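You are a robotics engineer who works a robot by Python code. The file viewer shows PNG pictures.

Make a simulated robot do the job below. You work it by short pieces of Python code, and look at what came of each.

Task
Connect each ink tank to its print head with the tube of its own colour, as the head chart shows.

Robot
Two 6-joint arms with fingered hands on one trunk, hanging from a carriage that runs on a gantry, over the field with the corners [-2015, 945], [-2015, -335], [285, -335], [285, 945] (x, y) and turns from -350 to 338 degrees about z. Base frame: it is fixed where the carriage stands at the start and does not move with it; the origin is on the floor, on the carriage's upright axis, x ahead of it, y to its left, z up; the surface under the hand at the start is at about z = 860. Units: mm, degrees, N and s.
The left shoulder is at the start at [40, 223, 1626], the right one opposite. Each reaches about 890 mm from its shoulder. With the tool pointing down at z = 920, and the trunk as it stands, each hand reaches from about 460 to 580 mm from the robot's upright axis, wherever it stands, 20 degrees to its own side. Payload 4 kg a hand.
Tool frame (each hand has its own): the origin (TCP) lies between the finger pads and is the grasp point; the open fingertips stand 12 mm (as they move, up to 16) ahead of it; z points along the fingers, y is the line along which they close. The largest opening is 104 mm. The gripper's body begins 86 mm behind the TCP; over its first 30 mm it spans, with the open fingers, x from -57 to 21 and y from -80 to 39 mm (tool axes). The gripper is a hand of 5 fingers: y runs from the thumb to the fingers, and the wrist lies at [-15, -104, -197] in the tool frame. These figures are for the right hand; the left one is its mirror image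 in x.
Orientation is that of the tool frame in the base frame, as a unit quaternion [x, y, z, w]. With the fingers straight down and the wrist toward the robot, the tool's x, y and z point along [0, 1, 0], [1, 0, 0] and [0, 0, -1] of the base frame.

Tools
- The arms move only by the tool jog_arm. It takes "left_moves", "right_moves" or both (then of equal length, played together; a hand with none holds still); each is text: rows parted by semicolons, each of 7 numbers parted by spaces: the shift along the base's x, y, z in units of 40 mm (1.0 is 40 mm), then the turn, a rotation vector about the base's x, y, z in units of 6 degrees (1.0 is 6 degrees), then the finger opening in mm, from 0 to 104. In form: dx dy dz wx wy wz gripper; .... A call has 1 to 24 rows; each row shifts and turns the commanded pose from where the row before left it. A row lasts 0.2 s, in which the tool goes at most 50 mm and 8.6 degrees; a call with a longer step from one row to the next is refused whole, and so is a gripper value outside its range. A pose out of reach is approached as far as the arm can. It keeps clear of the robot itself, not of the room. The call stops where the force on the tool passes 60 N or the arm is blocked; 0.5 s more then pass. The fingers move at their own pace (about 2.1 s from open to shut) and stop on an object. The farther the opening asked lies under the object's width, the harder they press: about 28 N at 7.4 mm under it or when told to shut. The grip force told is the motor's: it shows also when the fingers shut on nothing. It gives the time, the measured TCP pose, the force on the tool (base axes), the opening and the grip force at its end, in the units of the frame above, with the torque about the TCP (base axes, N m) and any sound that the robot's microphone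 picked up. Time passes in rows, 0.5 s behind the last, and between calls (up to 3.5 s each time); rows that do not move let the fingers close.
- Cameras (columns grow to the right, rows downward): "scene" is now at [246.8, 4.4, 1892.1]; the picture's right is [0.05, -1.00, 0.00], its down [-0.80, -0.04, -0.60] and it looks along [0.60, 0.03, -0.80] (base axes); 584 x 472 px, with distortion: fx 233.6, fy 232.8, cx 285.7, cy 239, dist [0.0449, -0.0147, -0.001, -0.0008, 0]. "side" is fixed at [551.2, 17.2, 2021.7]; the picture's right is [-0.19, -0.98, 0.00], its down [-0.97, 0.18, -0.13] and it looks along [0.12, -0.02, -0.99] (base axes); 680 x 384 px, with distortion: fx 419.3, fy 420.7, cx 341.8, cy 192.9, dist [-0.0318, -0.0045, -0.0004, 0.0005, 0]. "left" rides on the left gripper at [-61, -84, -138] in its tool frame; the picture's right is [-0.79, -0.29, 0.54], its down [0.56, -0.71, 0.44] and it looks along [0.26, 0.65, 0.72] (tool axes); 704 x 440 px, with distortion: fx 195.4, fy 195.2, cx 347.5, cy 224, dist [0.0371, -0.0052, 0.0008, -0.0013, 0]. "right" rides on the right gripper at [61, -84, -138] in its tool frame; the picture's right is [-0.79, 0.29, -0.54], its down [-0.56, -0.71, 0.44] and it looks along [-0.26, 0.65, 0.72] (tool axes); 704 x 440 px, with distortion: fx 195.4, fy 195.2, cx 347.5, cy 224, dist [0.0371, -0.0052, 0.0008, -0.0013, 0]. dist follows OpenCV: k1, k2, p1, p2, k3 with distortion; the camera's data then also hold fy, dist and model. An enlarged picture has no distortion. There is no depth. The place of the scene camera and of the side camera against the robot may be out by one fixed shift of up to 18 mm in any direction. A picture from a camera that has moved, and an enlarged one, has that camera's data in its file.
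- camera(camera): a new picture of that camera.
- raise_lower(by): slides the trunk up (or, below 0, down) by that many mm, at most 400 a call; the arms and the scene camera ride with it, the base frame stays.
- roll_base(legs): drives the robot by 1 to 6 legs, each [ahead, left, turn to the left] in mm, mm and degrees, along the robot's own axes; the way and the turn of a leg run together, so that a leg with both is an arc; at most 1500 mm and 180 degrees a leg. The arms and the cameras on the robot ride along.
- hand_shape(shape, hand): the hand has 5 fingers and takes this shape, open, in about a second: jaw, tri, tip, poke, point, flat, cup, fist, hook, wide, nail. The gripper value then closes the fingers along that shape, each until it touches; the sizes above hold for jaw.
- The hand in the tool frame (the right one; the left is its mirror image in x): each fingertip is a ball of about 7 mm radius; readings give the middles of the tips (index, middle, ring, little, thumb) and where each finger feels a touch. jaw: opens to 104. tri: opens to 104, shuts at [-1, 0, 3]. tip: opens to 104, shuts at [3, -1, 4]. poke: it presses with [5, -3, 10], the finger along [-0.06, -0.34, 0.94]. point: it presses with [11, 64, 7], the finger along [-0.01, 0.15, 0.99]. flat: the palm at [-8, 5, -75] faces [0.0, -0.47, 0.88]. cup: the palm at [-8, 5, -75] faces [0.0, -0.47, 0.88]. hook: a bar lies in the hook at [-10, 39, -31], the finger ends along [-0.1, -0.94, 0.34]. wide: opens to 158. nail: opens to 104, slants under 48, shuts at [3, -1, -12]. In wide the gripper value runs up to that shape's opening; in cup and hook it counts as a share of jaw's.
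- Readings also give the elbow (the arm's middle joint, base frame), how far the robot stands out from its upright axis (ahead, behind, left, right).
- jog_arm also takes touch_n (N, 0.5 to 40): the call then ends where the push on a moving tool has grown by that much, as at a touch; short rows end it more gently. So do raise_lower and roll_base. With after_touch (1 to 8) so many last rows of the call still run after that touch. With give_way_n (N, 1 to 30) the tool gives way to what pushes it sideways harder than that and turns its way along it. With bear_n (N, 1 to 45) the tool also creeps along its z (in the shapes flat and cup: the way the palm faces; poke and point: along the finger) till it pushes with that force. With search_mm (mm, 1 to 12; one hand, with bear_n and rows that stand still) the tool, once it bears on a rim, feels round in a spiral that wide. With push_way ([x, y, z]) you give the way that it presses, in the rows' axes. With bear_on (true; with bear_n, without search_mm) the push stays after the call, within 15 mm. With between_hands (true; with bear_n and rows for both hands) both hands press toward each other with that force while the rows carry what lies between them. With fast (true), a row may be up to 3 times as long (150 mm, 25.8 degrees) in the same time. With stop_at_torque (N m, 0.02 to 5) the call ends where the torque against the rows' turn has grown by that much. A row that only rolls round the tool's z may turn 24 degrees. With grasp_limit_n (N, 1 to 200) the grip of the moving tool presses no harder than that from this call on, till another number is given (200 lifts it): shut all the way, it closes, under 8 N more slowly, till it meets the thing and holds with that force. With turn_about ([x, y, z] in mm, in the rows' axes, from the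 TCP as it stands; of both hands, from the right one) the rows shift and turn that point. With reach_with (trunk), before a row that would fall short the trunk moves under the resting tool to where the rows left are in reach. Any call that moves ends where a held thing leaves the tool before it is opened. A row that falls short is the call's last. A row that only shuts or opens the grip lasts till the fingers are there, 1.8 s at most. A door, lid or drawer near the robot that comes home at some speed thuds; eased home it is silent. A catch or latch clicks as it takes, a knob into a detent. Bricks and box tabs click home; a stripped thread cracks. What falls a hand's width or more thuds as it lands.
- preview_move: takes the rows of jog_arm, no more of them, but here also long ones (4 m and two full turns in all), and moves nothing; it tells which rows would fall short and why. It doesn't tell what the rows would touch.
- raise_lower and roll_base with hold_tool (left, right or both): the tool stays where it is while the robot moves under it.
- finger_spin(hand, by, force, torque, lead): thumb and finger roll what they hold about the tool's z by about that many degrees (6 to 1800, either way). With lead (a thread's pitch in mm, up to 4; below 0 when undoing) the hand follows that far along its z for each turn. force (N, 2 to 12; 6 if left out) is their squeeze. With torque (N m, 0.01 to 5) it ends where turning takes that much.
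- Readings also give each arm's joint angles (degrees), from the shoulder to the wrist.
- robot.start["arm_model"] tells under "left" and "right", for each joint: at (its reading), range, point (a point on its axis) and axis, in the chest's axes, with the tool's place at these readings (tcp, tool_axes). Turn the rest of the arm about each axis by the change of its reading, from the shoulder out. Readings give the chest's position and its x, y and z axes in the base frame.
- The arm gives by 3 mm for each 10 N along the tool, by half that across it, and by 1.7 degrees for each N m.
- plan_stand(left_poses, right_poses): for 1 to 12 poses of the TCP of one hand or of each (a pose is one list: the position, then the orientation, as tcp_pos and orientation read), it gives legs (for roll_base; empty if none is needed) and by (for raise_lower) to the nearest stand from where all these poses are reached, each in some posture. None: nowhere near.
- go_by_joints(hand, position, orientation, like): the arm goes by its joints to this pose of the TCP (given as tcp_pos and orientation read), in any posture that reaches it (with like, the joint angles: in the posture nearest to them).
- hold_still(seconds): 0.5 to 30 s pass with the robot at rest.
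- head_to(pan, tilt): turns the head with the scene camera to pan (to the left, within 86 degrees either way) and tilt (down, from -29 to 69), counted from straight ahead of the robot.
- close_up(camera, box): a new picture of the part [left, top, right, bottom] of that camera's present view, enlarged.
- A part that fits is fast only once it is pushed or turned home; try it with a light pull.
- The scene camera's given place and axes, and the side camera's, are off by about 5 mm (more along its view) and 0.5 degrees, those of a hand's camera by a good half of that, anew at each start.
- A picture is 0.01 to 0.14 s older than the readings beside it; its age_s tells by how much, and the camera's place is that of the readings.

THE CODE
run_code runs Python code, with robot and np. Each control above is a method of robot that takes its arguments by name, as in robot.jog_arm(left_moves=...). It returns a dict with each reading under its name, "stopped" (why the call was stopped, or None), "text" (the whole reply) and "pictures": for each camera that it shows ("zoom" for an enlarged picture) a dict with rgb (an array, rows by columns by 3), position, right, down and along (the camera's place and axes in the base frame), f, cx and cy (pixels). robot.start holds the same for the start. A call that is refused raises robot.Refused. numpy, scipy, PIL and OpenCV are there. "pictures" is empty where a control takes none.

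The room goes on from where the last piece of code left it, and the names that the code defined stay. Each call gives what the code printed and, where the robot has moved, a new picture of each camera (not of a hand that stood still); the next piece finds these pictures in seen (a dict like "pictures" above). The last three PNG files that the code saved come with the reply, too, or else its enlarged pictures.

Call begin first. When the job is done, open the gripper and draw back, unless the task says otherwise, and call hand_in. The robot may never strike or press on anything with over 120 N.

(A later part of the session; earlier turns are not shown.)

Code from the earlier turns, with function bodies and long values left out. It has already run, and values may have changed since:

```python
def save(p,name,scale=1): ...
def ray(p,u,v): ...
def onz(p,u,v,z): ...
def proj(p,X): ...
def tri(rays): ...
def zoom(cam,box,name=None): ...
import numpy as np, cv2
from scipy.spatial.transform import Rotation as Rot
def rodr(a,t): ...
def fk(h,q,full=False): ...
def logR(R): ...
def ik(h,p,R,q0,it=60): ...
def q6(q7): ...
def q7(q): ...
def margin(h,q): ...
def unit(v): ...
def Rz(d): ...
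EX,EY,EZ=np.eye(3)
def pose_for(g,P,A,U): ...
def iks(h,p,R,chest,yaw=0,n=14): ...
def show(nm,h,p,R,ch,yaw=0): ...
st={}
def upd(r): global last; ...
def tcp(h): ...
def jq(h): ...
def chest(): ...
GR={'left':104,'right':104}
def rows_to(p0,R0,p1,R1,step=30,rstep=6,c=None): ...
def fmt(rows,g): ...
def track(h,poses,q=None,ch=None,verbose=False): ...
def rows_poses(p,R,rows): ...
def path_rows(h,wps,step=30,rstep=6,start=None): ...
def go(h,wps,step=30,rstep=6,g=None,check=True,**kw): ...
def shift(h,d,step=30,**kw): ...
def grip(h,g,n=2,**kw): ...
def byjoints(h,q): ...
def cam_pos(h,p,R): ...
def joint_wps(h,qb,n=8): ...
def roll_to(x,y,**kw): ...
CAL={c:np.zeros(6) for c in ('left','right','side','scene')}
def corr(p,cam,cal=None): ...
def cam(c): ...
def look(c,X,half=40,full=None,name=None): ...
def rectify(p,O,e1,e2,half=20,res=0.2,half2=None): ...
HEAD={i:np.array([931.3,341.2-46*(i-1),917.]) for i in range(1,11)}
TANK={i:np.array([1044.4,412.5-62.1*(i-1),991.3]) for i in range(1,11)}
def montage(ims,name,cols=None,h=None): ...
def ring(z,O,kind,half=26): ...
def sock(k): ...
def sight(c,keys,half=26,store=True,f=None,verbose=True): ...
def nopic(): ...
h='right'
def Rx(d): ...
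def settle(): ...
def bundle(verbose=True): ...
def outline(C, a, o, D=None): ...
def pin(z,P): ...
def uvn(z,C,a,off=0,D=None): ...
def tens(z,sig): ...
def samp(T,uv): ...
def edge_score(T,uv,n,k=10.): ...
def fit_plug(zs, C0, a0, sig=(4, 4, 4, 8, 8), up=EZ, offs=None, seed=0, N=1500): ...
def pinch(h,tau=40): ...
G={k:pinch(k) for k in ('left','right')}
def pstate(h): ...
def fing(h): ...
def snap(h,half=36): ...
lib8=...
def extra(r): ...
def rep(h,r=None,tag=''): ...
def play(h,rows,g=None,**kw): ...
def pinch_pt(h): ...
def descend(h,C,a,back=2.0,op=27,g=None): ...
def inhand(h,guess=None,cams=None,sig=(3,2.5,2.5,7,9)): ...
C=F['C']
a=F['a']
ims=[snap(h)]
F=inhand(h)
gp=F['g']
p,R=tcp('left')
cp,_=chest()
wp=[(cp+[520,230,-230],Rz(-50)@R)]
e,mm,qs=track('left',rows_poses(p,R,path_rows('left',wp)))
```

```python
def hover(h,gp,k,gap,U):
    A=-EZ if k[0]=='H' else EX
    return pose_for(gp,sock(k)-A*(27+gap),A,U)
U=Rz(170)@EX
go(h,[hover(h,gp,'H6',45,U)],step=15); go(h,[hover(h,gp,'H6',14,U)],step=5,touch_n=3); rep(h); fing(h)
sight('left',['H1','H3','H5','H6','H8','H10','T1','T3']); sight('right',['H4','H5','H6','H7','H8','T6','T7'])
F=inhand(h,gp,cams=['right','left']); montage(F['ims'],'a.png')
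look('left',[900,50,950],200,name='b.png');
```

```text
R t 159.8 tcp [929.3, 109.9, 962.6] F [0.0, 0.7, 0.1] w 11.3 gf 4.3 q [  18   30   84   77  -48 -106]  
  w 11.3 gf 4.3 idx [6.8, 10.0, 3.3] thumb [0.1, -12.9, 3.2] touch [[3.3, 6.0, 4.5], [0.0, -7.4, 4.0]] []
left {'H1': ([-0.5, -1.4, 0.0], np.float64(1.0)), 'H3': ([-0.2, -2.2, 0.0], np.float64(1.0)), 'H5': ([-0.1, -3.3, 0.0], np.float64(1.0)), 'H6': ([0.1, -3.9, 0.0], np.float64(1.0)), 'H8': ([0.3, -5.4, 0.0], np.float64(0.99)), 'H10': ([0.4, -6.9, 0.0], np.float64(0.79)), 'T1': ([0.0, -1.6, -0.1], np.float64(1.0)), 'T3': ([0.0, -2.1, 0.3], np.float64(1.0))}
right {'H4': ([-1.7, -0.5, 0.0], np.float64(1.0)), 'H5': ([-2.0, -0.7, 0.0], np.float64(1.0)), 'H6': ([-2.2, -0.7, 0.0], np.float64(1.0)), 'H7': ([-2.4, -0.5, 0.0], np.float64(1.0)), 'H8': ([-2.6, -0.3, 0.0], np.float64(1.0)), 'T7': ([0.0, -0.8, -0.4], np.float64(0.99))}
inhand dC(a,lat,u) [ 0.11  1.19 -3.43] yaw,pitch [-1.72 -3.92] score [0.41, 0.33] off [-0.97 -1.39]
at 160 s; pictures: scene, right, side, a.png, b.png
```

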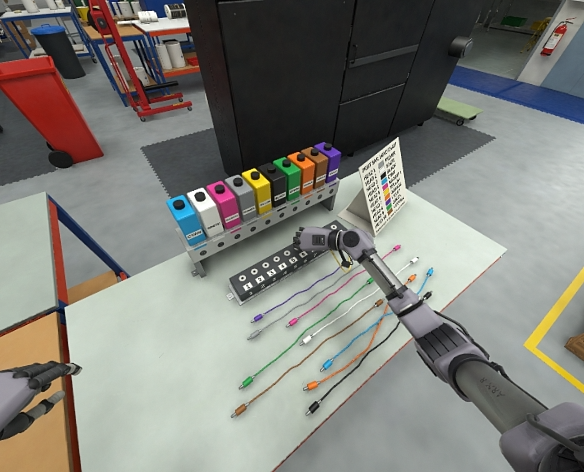

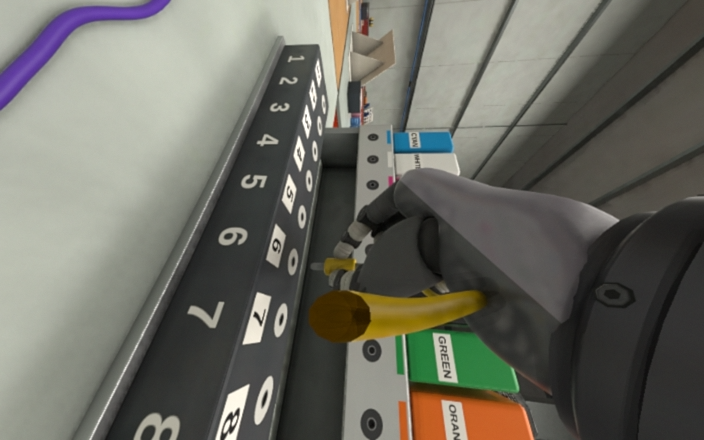

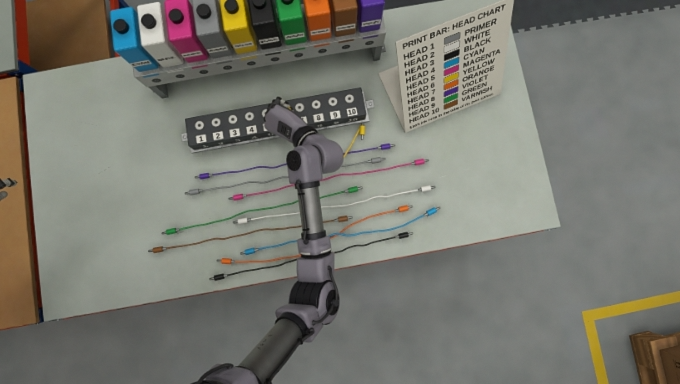

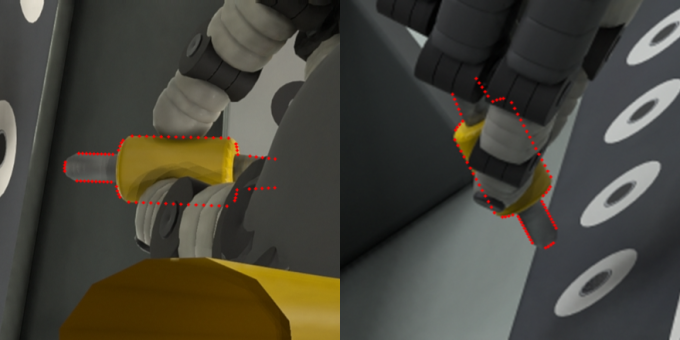

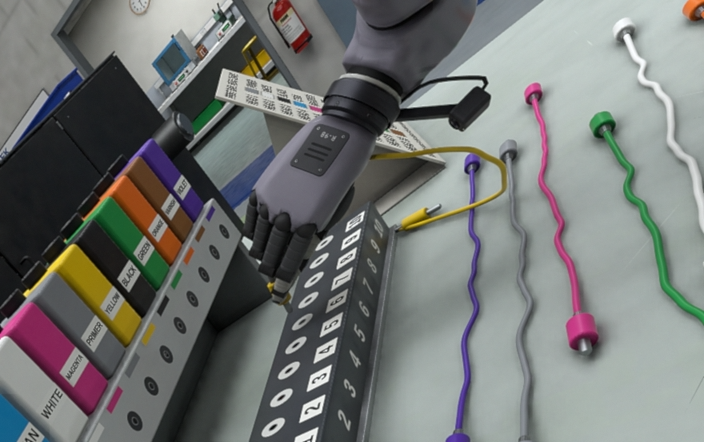

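```python
bundle(False); print(CAL, HEAD[1],HEAD[10],TANK[1],TANK[10])
lib9=r'''
def near_keys(k,n=1):
    i=int(k[1:]); return [f'{k[0]}{j}' for j in (i,i-1,i+1,i-2,i+2) if 1<=j<=10 and abs(j-i)<=n]
def register(c,keys,f,store=False,minq=0.45):
    A=np.eye(3)/1.5**2; b=np.zeros(3); used=[]
    for k in keys:
        X=sock(k); uv=proj(f,X); H,W=f['rgb'].shape[:2]
        if not(10<uv[0]<W-10 and 10<uv[1]<H-10) or (X-f['position'])@f['along']<30: continue
        z=look(c,X,27,f); o=ring(z,X,k[0],22)
        if not o or o['q']<minq or abs(o['rad']-11.5)>0.7: continue
        oo,d=ray(z,*o['uv']); M=np.eye(3)-np.outer(d,d); e=M@(X-oo)
        if np.linalg.norm(e)>5: continue
        w=1/(0.3 if k==keys[0] else 0.5)**2; A+=M*w; b+=e*w; used.append(k)
    return np.linalg.solve(A,b),used
def measure(h,k,gp,cams=None,sig=(2.5,2.5,2.5,6,8),keys=None):
    p,R=tcp(h); c,a,u=gp; C=p+R@c; zs=[]; info=[]; us=[]
    for cn in (cams or [h,OTHER[h]]):
        f=cam(cn); t,used=register(cn,keys or near_keys(k),f)
        z=look(cn,C+8*(R@a),42,f); z['position']=z['position']+t; zs.append(z); info.append((cn,t.round(1).tolist(),used)); us.append(used)
        if cn==h: t0=t
    F=fit_plug(zs,C+t0,R@a,sig=sig,up=R@u,offs=[0]+[0.4 if x else 1.5 for x in us[1:]])
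    A=-EZ if k[0]=='H' else EX; tip=F['C']+27*F['a']; d=tip-sock(k)
    a2=R.T@F['a']; F['g']=(R.T@(F['C']-t0-p),a2,unit(u-a2*(a2@u))); F['t0']=t0; F['tip']=tip; F['zs']=zs
    F['lat']=d-A*(d@A); F['gap']=-d@A; F['ang']=np.degrees(np.arccos(np.clip(F['a']@A,-1,1)))
    B=np.stack([G[h][1],np.cross(G[h][2],G[h][1]),G[h][2]])
    print(info); print('meas lat',F['lat'],'gap %.1f'%F['gap'],'axis',F['a'],'ang %.1f'%F['ang'],'score',F['score'],'| inhand',B@(F['g'][0]-G[h][0]),np.degrees(np.arcsin((B@a2)[1:])))
    return F
OTHER={'left':'right','right':'left'}
def align(h,k,F,gap,rot=True,**kw):
    A=-EZ if k[0]=='H' else EX; p,R=tcp(h)
    w=np.cross(F['a'],A); dR=Rot.from_rotvec(unit(w)*np.radians(F['ang'])).as_matrix() if rot and F['ang']>0.2 else np.eye(3)
    rel=F['tip']-F['t0']-p; tip1=p+rel+(sock(k)-A*gap-F['tip'])
    return go(h,[(tip1-dR@rel,dR@R)],step=4,rstep=2,**kw)
'''
exec(lib9)
F=measure(h,'H6',F['g']); ims=F['ims']
align(h,'H6',F,5); fing(h)
F=measure(h,'H6',F['g']); montage(ims+F['ims'],'a.png',2)
```

```text
{'left': array([-1.89, -2.05,  0.82, -0.2 ,  0.04, -0.05]), 'right': array([-1.89,  0.4 ,  2.95,  0.14,  0.15, -0.29]), 'side': array([-2.69,  6.9 ,  5.6 , -0.04,  0.03, -0.34]), 'scene': array([-7.42,  9.21,  7.8 , -0.19, -0.13, -0.13])} [933.94 341.47 915.06] [933.72 -72.55 915.06] [1045.82  413.4   989.8 ] [1045.53 -144.59  989.8 ]
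[('right', [0.7, 0.2, 0.2], ['H6', 'H5', 'H7']), ('left', [0.5, 0.1, 0.1], ['H6', 'H5', 'H7'])]
meas lat [ 4.27 -2.24  0.  ] gap 15.6 axis [ 0.13  0.02 -0.99] ang 7.5 score [0.39, 0.32] | inhand [ 0.49  0.77 -4.18] [-1.48 -3.8 ]
  w 11.3 gf 4.4 idx [6.8, 10.0, 3.3] thumb [0.1, -12.9, 3.2] touch [[4.5, 6.0, 4.9], [1.0, -7.1, 3.6]] []
[('right', [-0.1, -0.4, -0.4], ['H6', 'H5', 'H7']), ('left', [0.8, 0.2, 0.1], ['H6', 'H5', 'H7'])]
meas lat [-0.39 -0.38  0.  ] gap 4.4 axis [ 0.01 -0.01 -1.  ] ang 0.7 score [0.34, 0.27] | inhand [-1.33 -0.46 -6.43] [-1.35 -4.18]
at 161 s; pictures: scene, right, side, a.png
```

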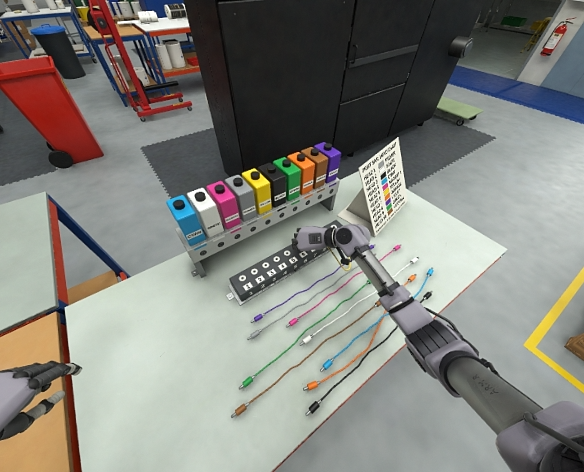

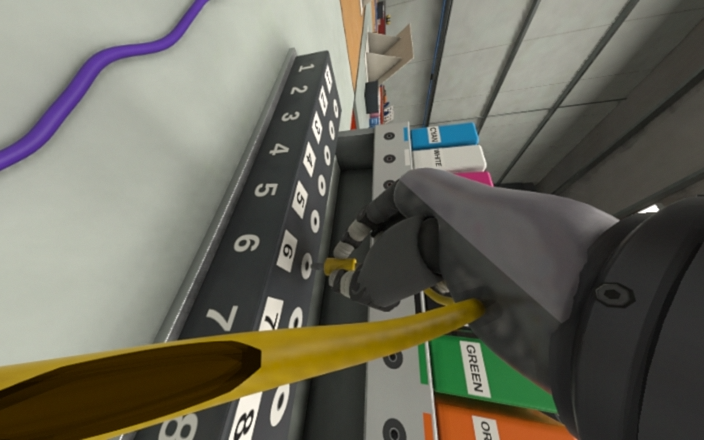

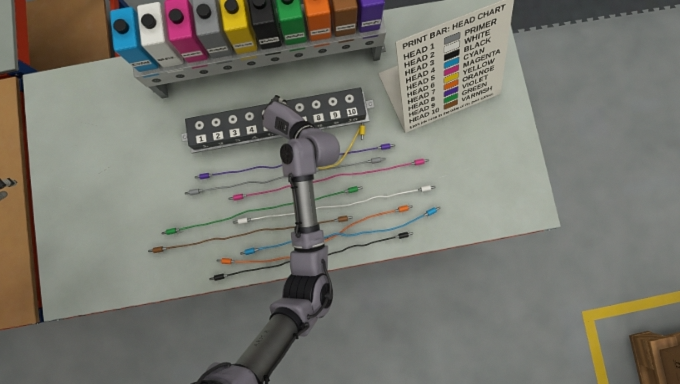

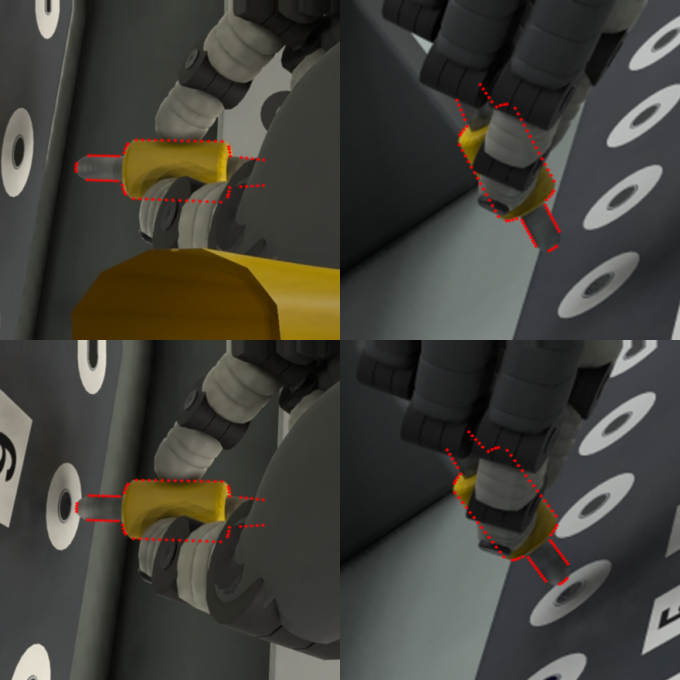

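```python
ims=[]
z0=tcp(h)[0][2]
for d in (7,4,4,3):
    r=shift(h,[0,0,-d],step=1.5,touch_n=5); rep(h); fing(h); ims.append(snap(h))
    if r['stopped']: break
montage(ims,'a.png',4)
```

```text
R t 162.4 tcp [929.0, 113.5, 944.3] F [1.2, 0.2, 1.0] w 11.3 gf 3.7 q [  21   28   81   69  -54 -100]  
  w 11.3 gf 3.7 idx [6.8, 10.0, 3.3] thumb [0.1, -12.9, 3.2] touch [[3.6, 5.4, 4.5], [0.2, -7.3, 4.2]] []
 R t 163.5 tcp [927.9, 112.0, 942.1] F [-0.1, -0.5, 2.7] w 11.4 gf 7.5 q [  20   28   81   69  -54 -100]  
  w 11.4 gf 7.5 idx [6.8, 10.0, 3.3] thumb [-0.1, -12.9, 1.7] touch [[3.7, 5.6, 5.1], [0.1, -6.9, 3.3]] []
 R t 164.4 tcp [928.5, 113.6, 938.9] F [-0.4, 1.4, 2.8] w 7.3 gf 9.5 q [  21   28   80   69  -54 -101]  
  w 7.3 gf 9.5 idx [6.2, 9.3, 4.2] thumb [-1.6, -12.6, 3.0] touch [[4.2, 5.1, 5.1], [-0.5, -6.9, 3.3]] []
 R t 165.0 tcp [928.3, 115.0, 938.1] F [-1.8, 1.7, 6.2] w 7.3 gf 10.4 q [  21   28   80   69  -53 -101]  
  w 7.3 gf 10.4 idx [6.2, 9.3, 4.2] thumb [-1.6, -12.6, 3.0] touch [[3.9, 4.8, 5.1], [-2.0, -7.0, 3.4]] []
at 165 s; pictures: scene, right, side, a.png
```

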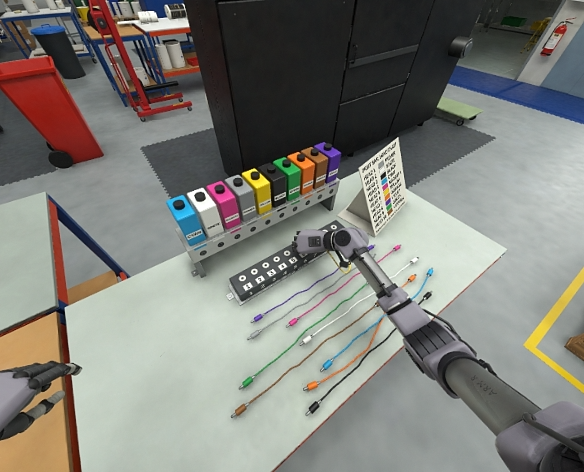

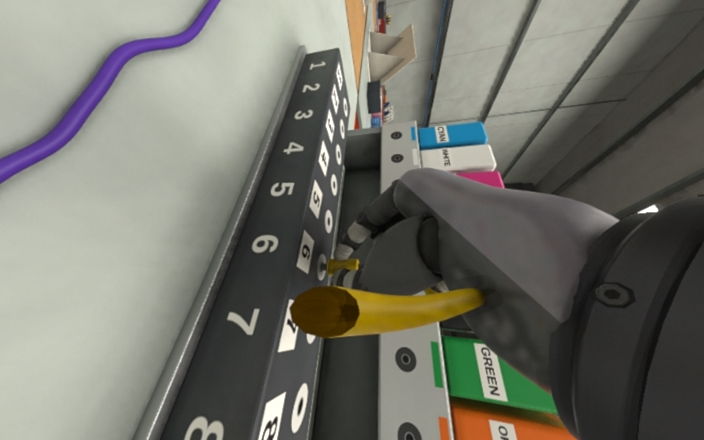

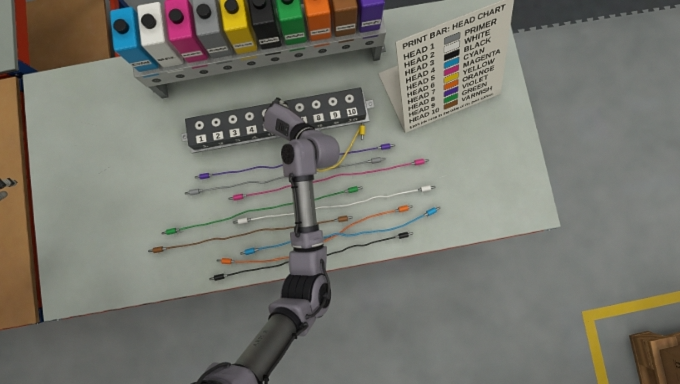

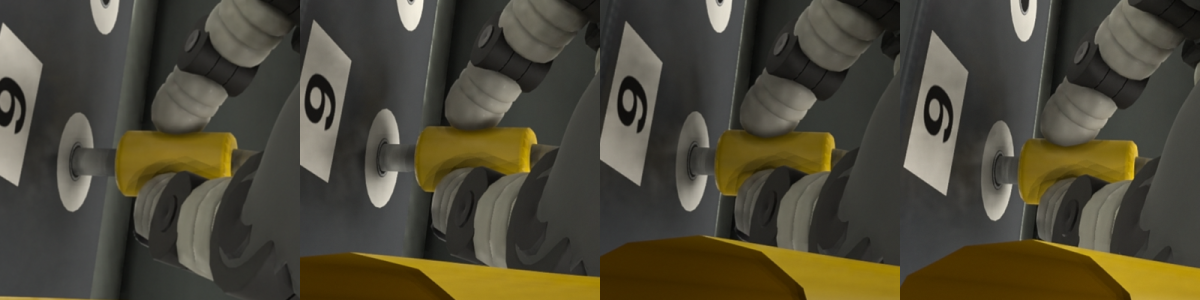

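```python
ims=[]
r=grip(h,0,n=3,grasp_limit_n=20); rep(h); fing(h); ims.append(snap(h))
for d in (3,3,2):
    r=shift(h,[0,0,-d],step=1,touch_n=10); rep(h); fing(h); ims.append(snap(h))
    if r['stopped'] or st[h+'_force'][2]>16: break
montage(ims,'a.png',4); look('left',HEAD[6]+[0,0,15],40,name='b.png');
```

```text
R t 165.7 tcp [927.8, 114.0, 936.4] F [-3.0, 1.9, 5.4] w 6.4 gf 19.7 q [  21   28   80   69  -53 -101]  
  w 6.4 gf 19.7 idx [6.2, 7.6, 3.9] thumb [-3.2, -9.7, 1.8] touch [[4.3, 5.0, 5.0], [-2.7, -5.3, 2.8]] []
 R t 166.6 tcp [927.6, 111.7, 935.8] F [-4.9, 1.7, 10.3] w 5.8 gf 20.1 q [  21   28   80   70  -53 -102]  
  w 5.8 gf 20.1 idx [6.2, 7.6, 3.9] thumb [-4.3, -9.6, 2.2] touch [[3.7, 5.2, 4.5], [-3.6, -6.8, 2.4]] []
 R t 167.4 tcp [925.3, 113.2, 933.2] F [-7.5, 2.1, 11.2] w 7.0 gf 19.9 q [  20   28   80   70  -53 -102]  
  w 7.0 gf 19.9 idx [6.1, 6.4, 3.4] thumb [-6.8, -9.3, 0.8] touch [[3.2, 5.6, 7.1], [-4.8, -5.1, 2.7]] []
 R t 168.2 tcp [925.3, 113.1, 932.9] F [-9.0, 2.9, 14.4] w 6.2 gf 20.8 q [  20   28   80   70  -53 -102]  
  w 6.2 gf 20.8 idx [6.1, 6.4, 3.4] thumb [-6.8, -9.3, 0.8] touch [[2.5, 6.0, 7.0], [-6.0, -3.8, 2.5]] []
at 168 s; pictures: scene, right, side, a.png, b.png
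```

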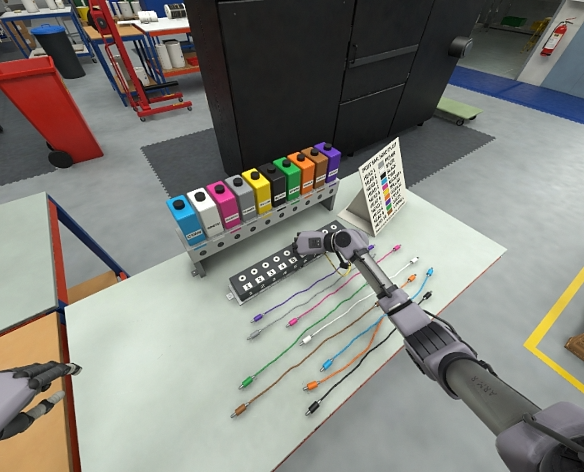

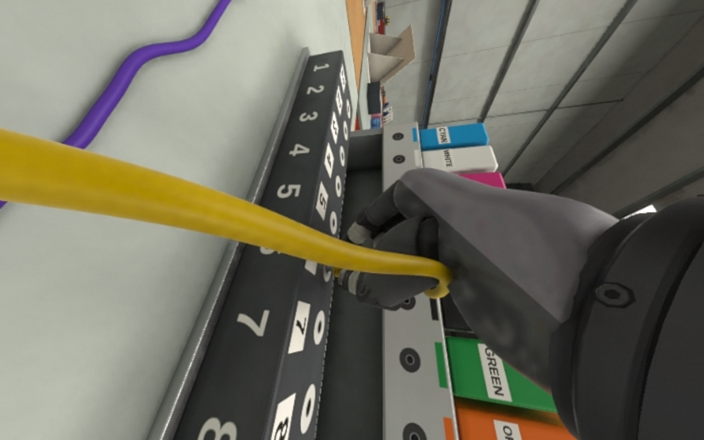

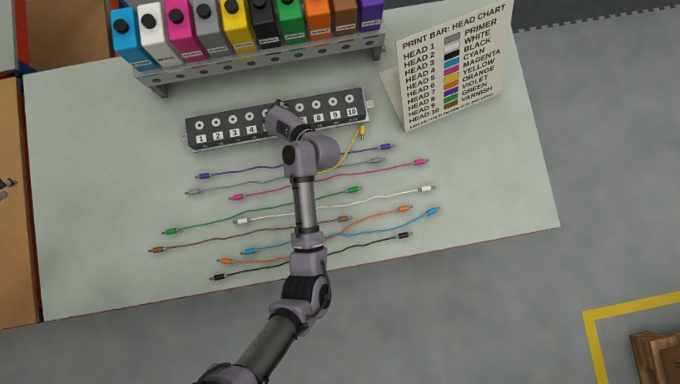

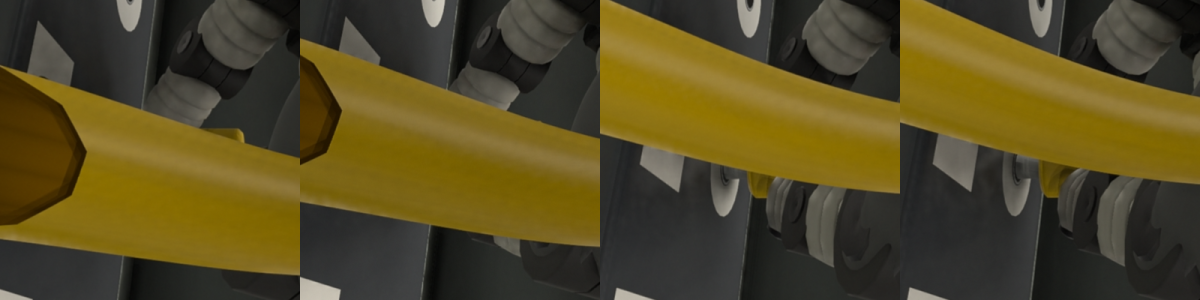

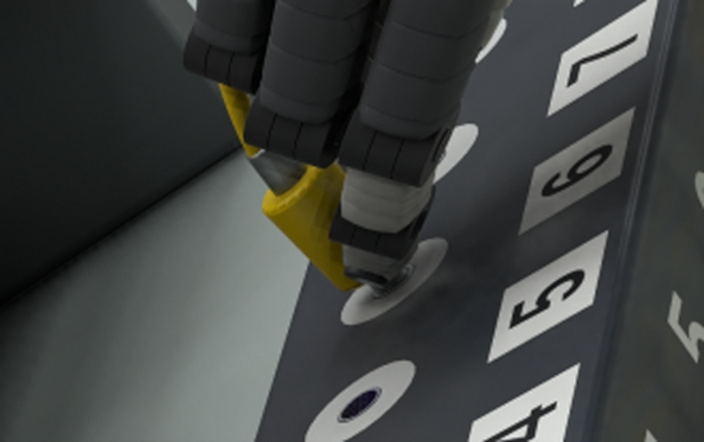

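```python
r=grip(h,0,n=2,grasp_limit_n=6); rep(h)
r=shift(h,[0,0,3],step=1); rep(h)
r=grip(h,26,n=3); rep(h); fing(h)
def seat(k,cams,keys=None,sig=(4,1,1,5,5)):
    A=-EZ if k[0]=='H' else EX; C=sock(k)-A*16; zs=[]
    for cn in cams:
        f=cam(cn); t,used=register(cn,keys or near_keys(k,1),f); z=look(cn,C,40,f); z['position']=z['position']+t; zs.append(z)
    F=fit_plug(zs,C,A,sig=sig,up=-EX if k[0]=='H' else EZ,offs=[0]+[0.5]*(len(zs)-1))
    d=F['C']+13*F['a']-sock(k); print(k,'shoulder gap %.1f'%(-d@A),'lat',d-A*(d@A),'axis',F['a'],F['score']); F['zs']=zs; return F
F=seat('H6',['left','right']); montage(F['ims'],'a.png'); save(F['zs'][0],'b.png')
```

```text
R t 169.1 tcp [924.9, 114.4, 931.3] F [-9.0, 2.6, 10.6] w 4.6 gf 7.2 q [  20   28   79   70  -53 -102]  
 R t 169.8 tcp [926.1, 113.3, 931.4] F [-7.5, 2.6, 5.5] w 4.2 gf 6.0 q [  20   28   79   70  -53 -102]  
 R t 172.1 tcp [924.0, 112.2, 931.6] F [-1.0, 0.4, 0.6] w 25.6 gf 0.1 q [  20   28   80   70  -53 -102]  
  w 25.6 gf 0.1 idx [7.1, 18.6, 4.1] thumb [0.5, -21.4, 2.6] touch None 
H6 shoulder gap 5.4 lat [-0.11 -0.    0.  ] axis [-0.08 -0.03 -1.  ] [0.13, 0.29]
at 172 s; pictures: scene, right, side, a.png, b.png
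```

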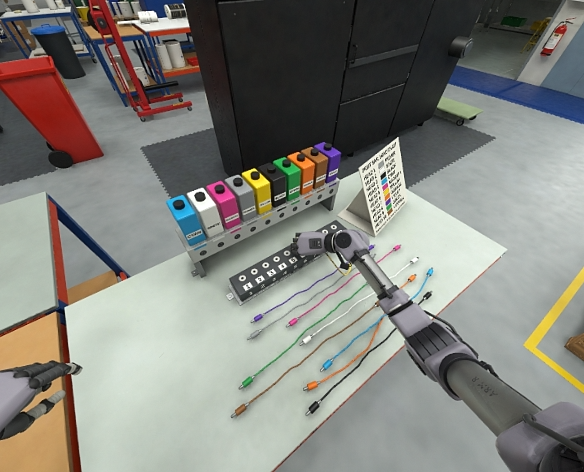

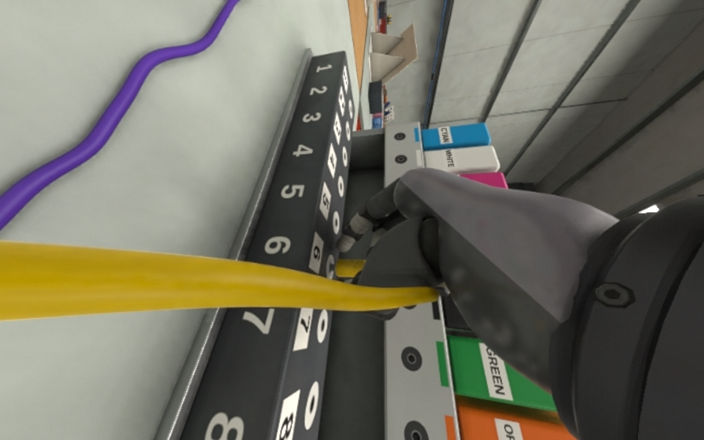

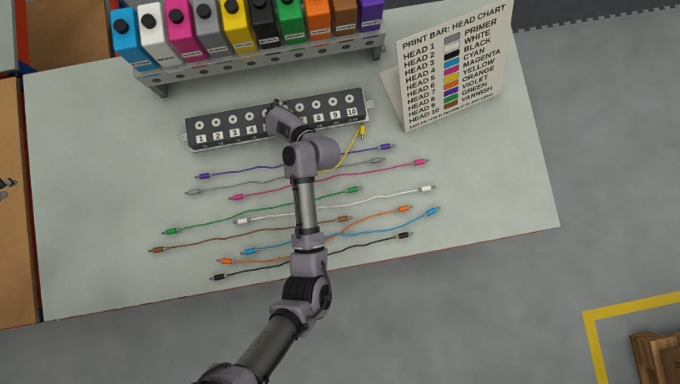

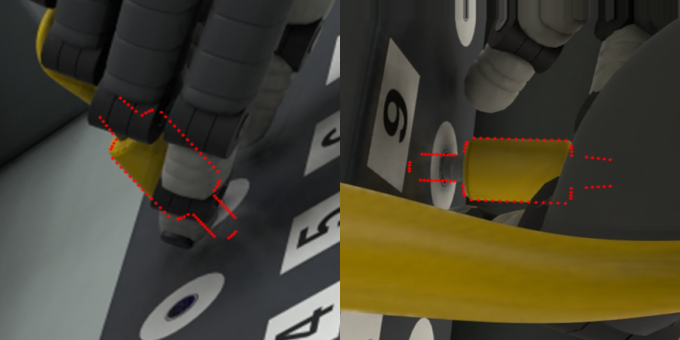

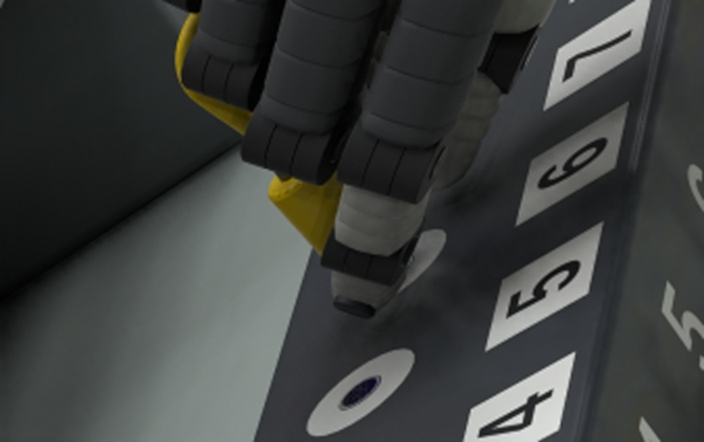

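```python
p,R=tcp(h); print(pinch_pt(h))
tgt=HEAD[6]+[1.5,0,22]
go(h,[(tgt-R@G[h][0],R)],step=3,touch_n=4); rep(h); print(pinch_pt(h)-tgt)
r=grip(h,0,n=3,grasp_limit_n=15); rep(h); fing(h); ims=[snap(h)]
for d in (3,3,2,2):
    r=shift(h,[0,0,-d],step=1,touch_n=10); rep(h); fing(h); ims.append(snap(h))
    if r['stopped'] or st[h+'_force'][2]>16: break
montage(ims,'a.png',5); look('left',HEAD[6]+[0,0,15],40,name='b.png');
```

```text
[923.96 112.1  926.5 ]
 R t 173.7 tcp [939.2, 112.3, 939.6] F [-0.2, -0.2, -0.8] w 25.7 gf 0.0 q [  23   27   77   69  -54 -102]  
[ 3.84  0.74 -2.56]
 R t 175.6 tcp [943.2, 112.9, 939.2] F [5.3, -0.9, 0.5] w 4.1 gf 15.2 q [  24   26   76   69  -54 -103]  
  w 4.1 gf 15.2 idx [5.6, 2.4, 2.7] thumb [-1.8, -8.5, 1.4] touch [[6.9, 1.6, -2.0], [1.5, -8.1, -5.2]] []
 R t 176.5 tcp [943.4, 112.8, 938.8] F [4.0, 0.7, 0.7] w 4.0 gf 14.4 q [  24   26   76   69  -54 -103]  
  w 4.0 gf 14.4 idx [5.6, 2.4, 2.7] thumb [-1.6, -8.6, 0.8] touch [[7.0, 1.6, -2.2], [1.3, -7.8, -6.3]] []
 R t 177.5 tcp [943.2, 111.7, 936.1] F [5.1, 0.7, 3.7] w 3.8 gf 15.4 q [  24   26   76   69  -54 -104]  
  w 3.8 gf 15.4 idx [5.6, 2.4, 2.7] thumb [-2.4, -7.3, 0.7] touch [[6.5, 1.9, -3.4], [0.6, -7.6, -7.0]] []
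 R t 178.4 tcp [943.8, 113.1, 935.4] F [3.9, 0.7, 4.8] w 3.7 gf 15.0 q [  24   26   76   69  -54 -104]  
  w 3.7 gf 15.0 idx [6.0, 2.2, 2.6] thumb [-2.3, -7.3, 0.5] touch [[7.5, 1.0, -2.6], [1.2, -6.0, -6.9]] []
 R t 179.2 tcp [944.0, 112.9, 936.9] F [5.6, -1.1, 4.7] w 3.7 gf 14.7 q [  24   26   75   69  -53 -104]  
  w 3.7 gf 14.7 idx [6.0, 2.2, 2.6] thumb [-2.8, -5.7, 0.7] touch [[5.8, 0.0, -2.9], [0.5, -6.5, -7.6]] []
at 179 s; pictures: scene, right, side, a.png, b.png
```

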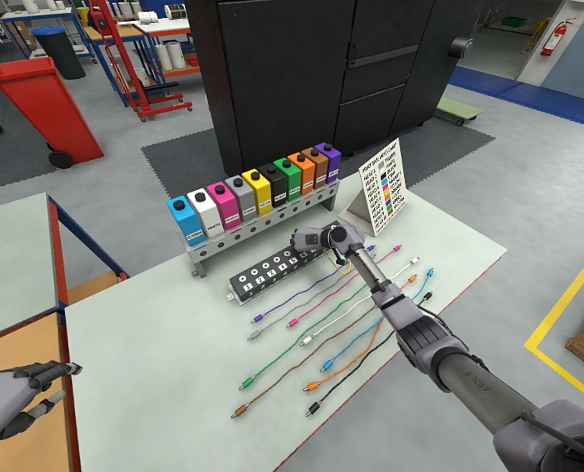

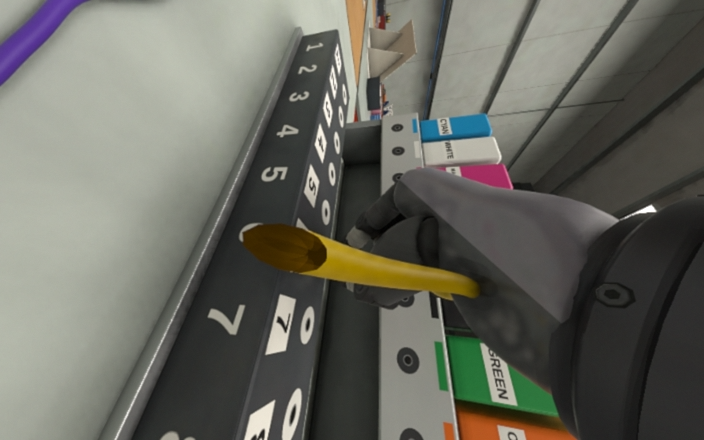

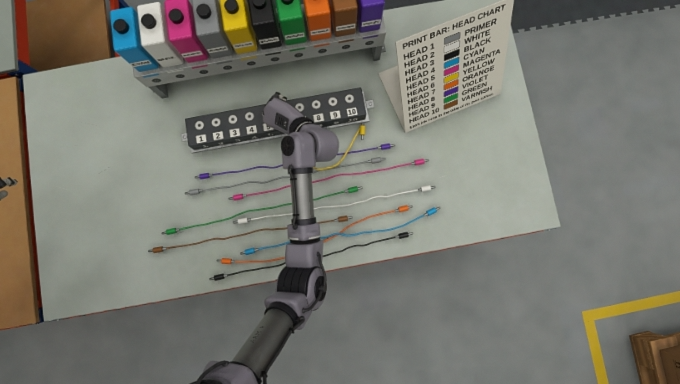

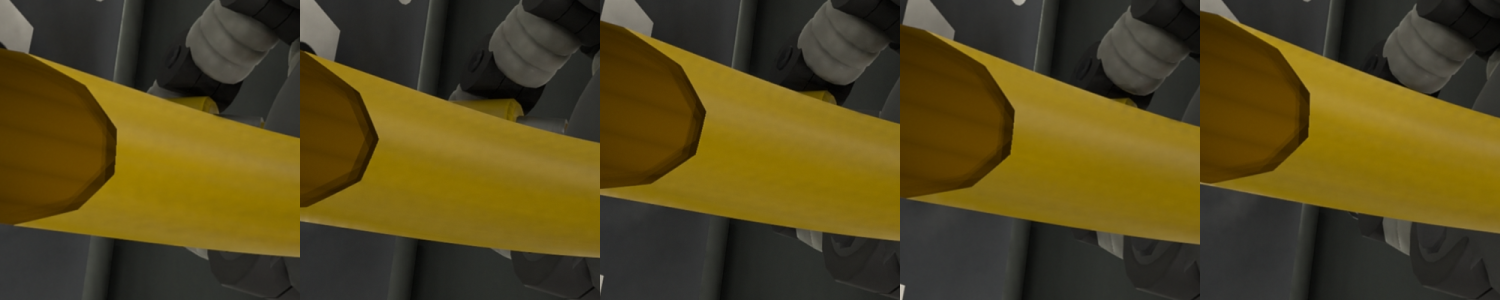

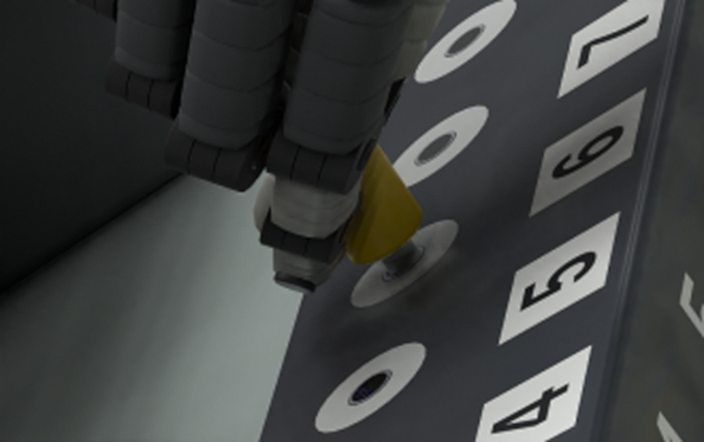

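```python
r=grip(h,0,n=1,grasp_limit_n=5)
r=grip(h,26,n=3); rep(h)
for i in range(2):
    upd(robot.hold_still(seconds=1.0)); rep(h)
for d in ([0,0,15],[-8,0,0],[0,0,10],[2,0,0],[-2,0,0],[0,0,-3]):
    p0=tcp(h)[0]; r=shift(h,d,step=3); p1=tcp(h)[0]; settle(); print(d,p1-p0,tcp(h)[0]-p0, st[h+'_force'])
print(pinch_pt(h)-HEAD[6])
F=seat('H6',['left','right']); montage(F['ims'],'a.png')
```

```text
R t 182.2 tcp [944.8, 112.6, 936.9] F [-0.2, -0.2, 0.8] w 27.1 gf 0.0 q [  24   26   75   69  -54 -104]  
 R t 183.3 tcp [944.9, 112.7, 937.0] F [-0.7, -0.4, 0.2] w 27.1 gf 0.1 q [  24   26   75   69  -54 -104]  
 R t 184.3 tcp [944.8, 112.5, 936.9] F [-0.3, -0.4, 1.2] w 27.1 gf 0.1 q [  24   26   75   69  -54 -104]  
[0, 0, 15] [-5.3 -1.4  7.5] [-5.2 -1.3  7.7] [-1.1, 0.1, -2.9]
[-8, 0, 0] [-7.8  2.  -0.3] [-7.6  0.6  0.6] [-0.4, 0.0, -1.5]
[0, 0, 10] [-0.3 -0.8 10. ] [-0.6 -0.8  9.5] [-0.1, 0.0, -0.3]
[2, 0, 0] [1.6 1.3 0.5] [1.2 1.3 0.3] [0.2, -0.4, 1.2]
[-2, 0, 0] [ 0.8  0.1 -0.3] [ 0.8  0.1 -0.4] [-0.2, 0.0, 0.1]
[0, 0, -3] [-0.4  0.  -2.1] [-0.4  0.  -2.1] [0.1, 0.1, 0.9]
[-0.84  0.87 32.34]
H6 shoulder gap 6.9 lat [ 0.2 -0.4  0. ] axis [-0.    0.06 -1.  ] [0.27, 0.46]
at 198 s; pictures: scene, right, side, a.png
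```

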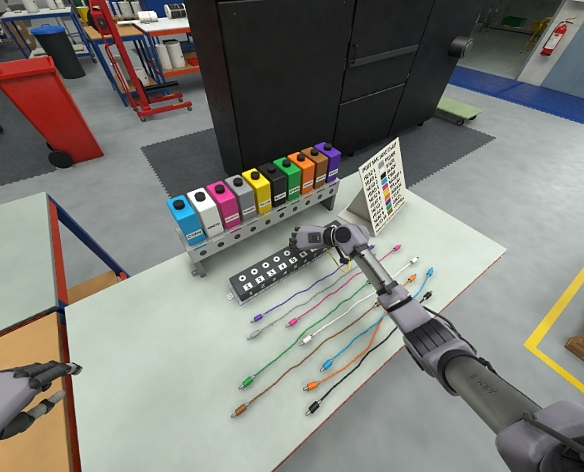

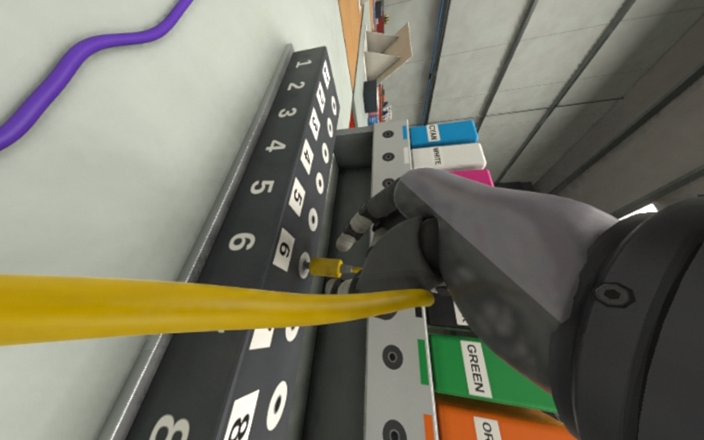

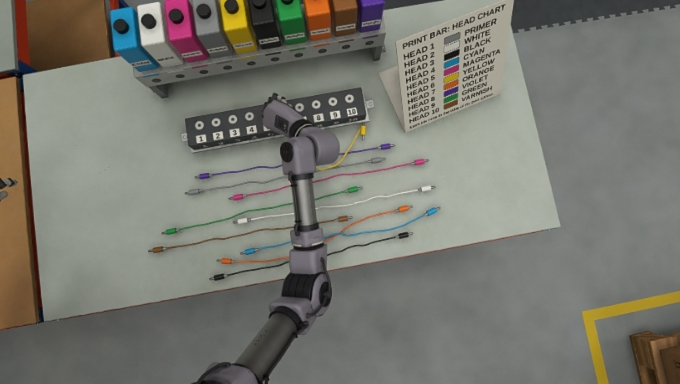

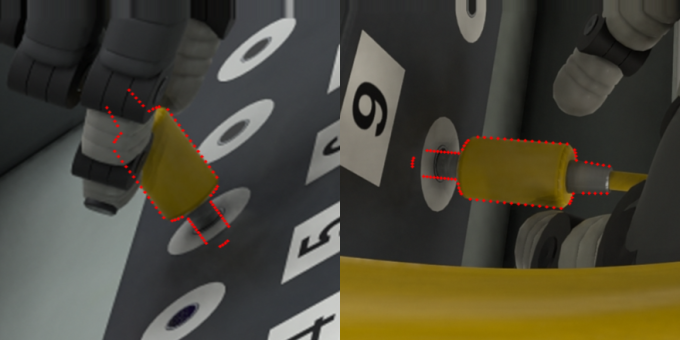

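```python
def goto_pinch(h,tgt,R=None,tol=1.0,n=3,step=4,**kw):
    for i in range(n):
        p,R0=tcp(h); R1=R0 if R is None else R
        r=go(h,[(tgt-R1@G[h][0],R1)],step=step,**kw)
        e=pinch_pt(h)-tgt
        if np.linalg.norm(e)<tol or r['stopped']: break
    return e
print(goto_pinch(h,HEAD[6]+[0,-1,43],tol=1.3))
r=grip(h,6,n=3,grasp_limit_n=20); rep(h); fing(h); ims=[snap(h)]; iml=[look('left',HEAD[6]+[0,0,22],40)['rgb']]
for d in (4,4,4,3,3):
    r=shift(h,[0,0,-d],step=1,touch_n=10); rep(h); fing(h); ims.append(snap(h)); iml.append(look('left',HEAD[6]+[0,0,22],40)['rgb'])
    if r['stopped'] or st[h+'_force'][2]>13: break
montage(ims,'a.png',3); montage(iml,'b.png',3,h=220)
```

```text
[-0.44  0.16 -0.06]
 R t 200.3 tcp [933.1, 110.9, 962.6] F [-0.2, 0.8, -0.2] w 6.3 gf 2.7 q [ 22  28  82  68 -55 -98]  
  w 6.3 gf 2.7 idx [6.0, 7.1, 3.8] thumb [0.1, -10.0, 1.5] touch [[4.9, 1.9, 4.5], [2.7, -4.6, 2.9]] []
 R t 201.4 tcp [932.9, 112.9, 960.6] F [0.3, -0.4, 1.6] w 3.5 gf 0.2 q [ 22  28  82  68 -55 -98]  
  w 3.5 gf 0.2 idx [6.0, 7.1, 3.8] thumb [-2.0, -12.2, 3.0] touch [[5.5, 2.3, 5.0], [0.8, -3.5, 3.0]] []
 R t 202.7 tcp [933.2, 112.2, 957.5] F [-0.6, 1.0, 3.9] w 2.5 gf 0.1 q [ 22  28  81  68 -55 -98]  
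  w 2.5 gf 0.1 idx [5.3, 7.7, 4.8] thumb [-2.0, -12.2, 3.0] touch [[8.0, 4.2, 7.2], [1.2, -3.9, 3.5]] []
 R t 203.8 tcp [932.7, 111.3, 954.6] F [-0.9, 2.1, 8.4] w 2.8 gf 0.5 q [ 22  28  81  68 -54 -99]  
  w 2.8 gf 0.5 idx [5.7, 8.7, 5.5] thumb [-2.0, -12.2, 3.0] touch [[7.9, 5.0, 6.1], [2.1, -6.1, 5.3]] []
 R t 204.7 tcp [934.0, 111.5, 953.7] F [-0.9, 0.5, 7.7] w 2.8 gf 0.8 q [  22   28   81   68  -54 -100]  
  w 2.8 gf 0.8 idx [5.4, 10.4, 5.2] thumb [-2.8, -10.6, 3.8] touch [[6.3, 5.1, 5.3], [2.4, -7.6, 6.0]] []
 R t 205.6 tcp [934.2, 111.0, 950.1] F [-1.0, 0.6, 8.9] w 3.2 gf 0.6 q [  22   28   80   69  -54 -100]  
  w 3.2 gf 0.6 idx [5.5, 11.4, 5.4] thumb [-2.2, -11.4, 3.1] touch [[5.9, 6.5, 4.7], [1.0, -7.8, 5.6]] []
at 206 s; pictures: scene, right, side, a.png, b.png
```

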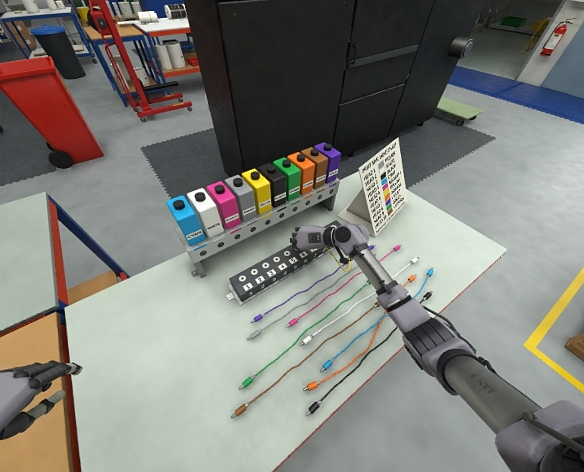

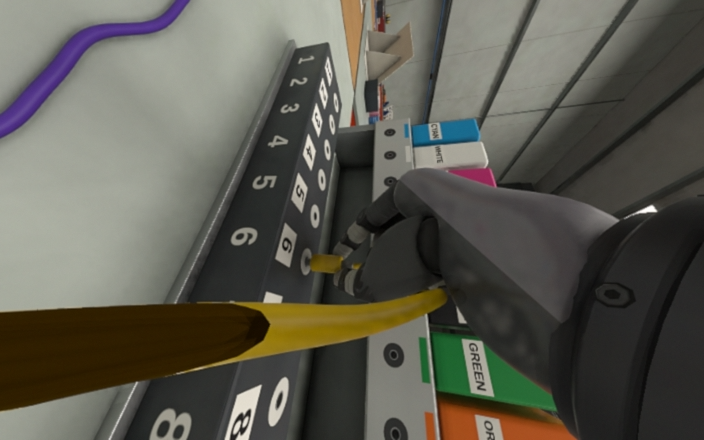

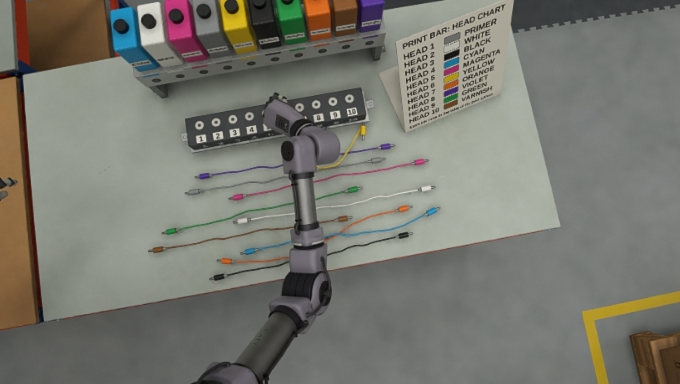

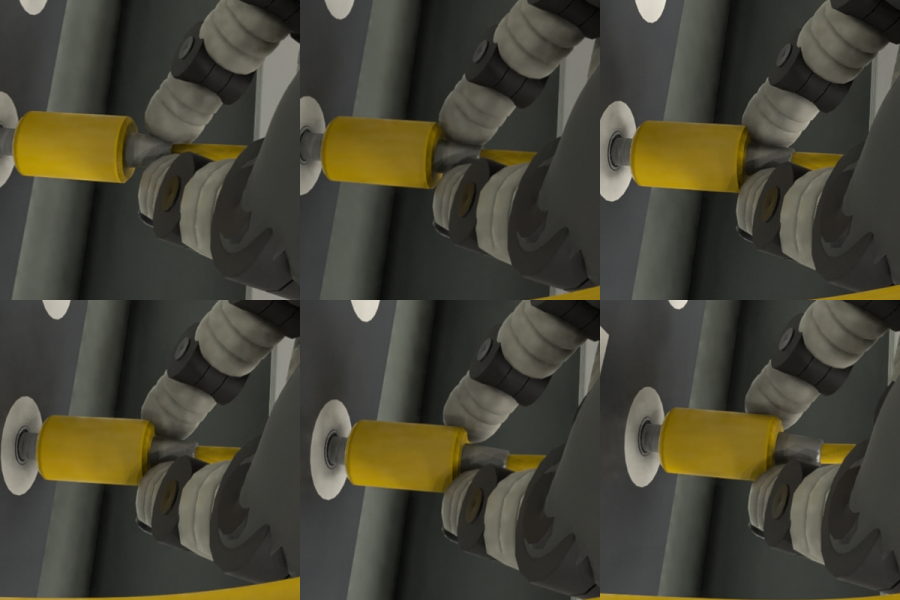

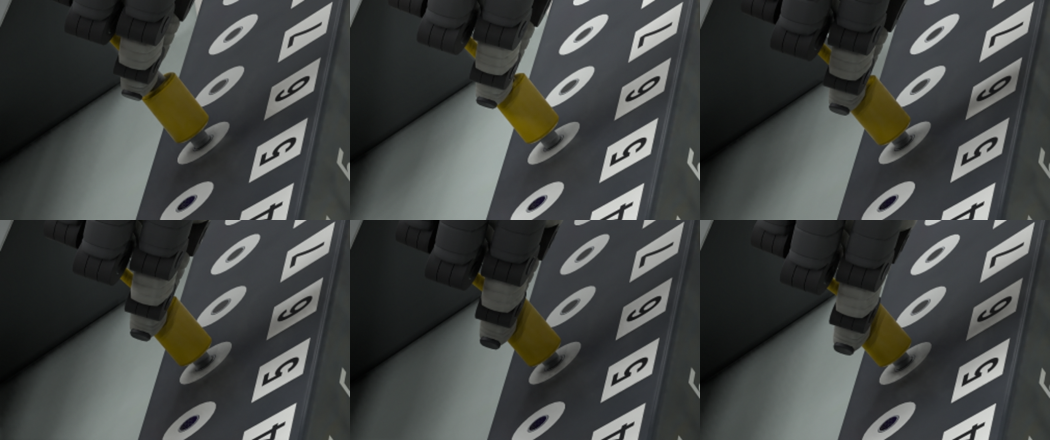

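```python
r=grip(h,0,n=3,grasp_limit_n=22); rep(h); fing(h); ims=[snap(h)]; iml=[look('left',HEAD[6]+[0,0,22],40)['rgb']]
for d in (3,3,3,3,3):
    r=shift(h,[0,0,-d],step=1,touch_n=12); rep(h); fing(h); ims.append(snap(h)); iml.append(look('left',HEAD[6]+[0,0,22],40)['rgb'])
    if r['stopped'] or st[h+'_force'][2]>20: break
montage(ims,'a.png',3); montage(iml,'b.png',3,h=220)
```

```text
R t 206.9 tcp [936.5, 112.4, 947.8] F [5.7, 3.1, 3.7] w 2.6 gf 22.4 q [  22   28   79   70  -54 -101]  
  w 2.6 gf 22.4 idx [6.2, 6.3, 3.5] thumb [-4.7, -0.9, 0.7] touch [[6.8, 2.8, 2.7], [-1.0, -2.3, -10.0]] []
 R t 208.0 tcp [939.0, 111.6, 947.5] F [9.2, 1.5, 5.3] w 2.8 gf 22.0 q [  22   27   79   70  -54 -101]  
  w 2.8 gf 22.0 idx [6.3, 5.0, 4.1] thumb [-3.4, 0.6, -1.4] touch [[7.5, 2.1, 0.7], [-0.7, -1.9, -11.5]] []
 R t 208.8 tcp [939.2, 111.7, 945.4] F [10.1, 1.9, 8.5] w 2.4 gf 21.8 q [  22   27   78   70  -54 -102]  
  w 2.4 gf 21.8 idx [5.8, 5.2, 2.6] thumb [-3.9, 0.8, -1.5] touch [[7.0, 2.5, 0.1], [-0.6, -1.4, -11.4]] []
 R t 209.8 tcp [940.6, 113.1, 944.9] F [12.0, 2.0, 10.9] w 2.5 gf 22.3 q [  22   27   78   70  -54 -102]  
  w 2.5 gf 22.3 idx [5.4, 3.2, 2.5] thumb [-3.5, 3.0, -1.9] touch [[7.0, 3.0, -0.8], [-0.1, -1.3, -11.3]] []
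 R t 210.8 tcp [941.9, 111.6, 944.2] F [11.9, 1.0, 15.3] w 1.9 gf 21.6 q [  22   27   78   70  -53 -102]  
  w 1.9 gf 21.6 idx [5.4, 3.2, 2.5] thumb [-4.7, 2.6, -2.3] touch [[6.8, 3.0, -2.1], [-0.7, -0.7, -12.1]] []
 R t 211.6 tcp [943.3, 111.4, 941.1] F [11.4, 0.8, 16.2] w 1.6 gf 22.1 q [  23   27   77   70  -53 -103]  
  w 1.6 gf 22.1 idx [6.5, 3.3, 3.5] thumb [-5.4, 4.7, -1.6] touch [[5.9, 2.1, -3.0], [0.7, 0.0, -12.3]] []
at 212 s; pictures: scene, right, side, a.png, b.png
```

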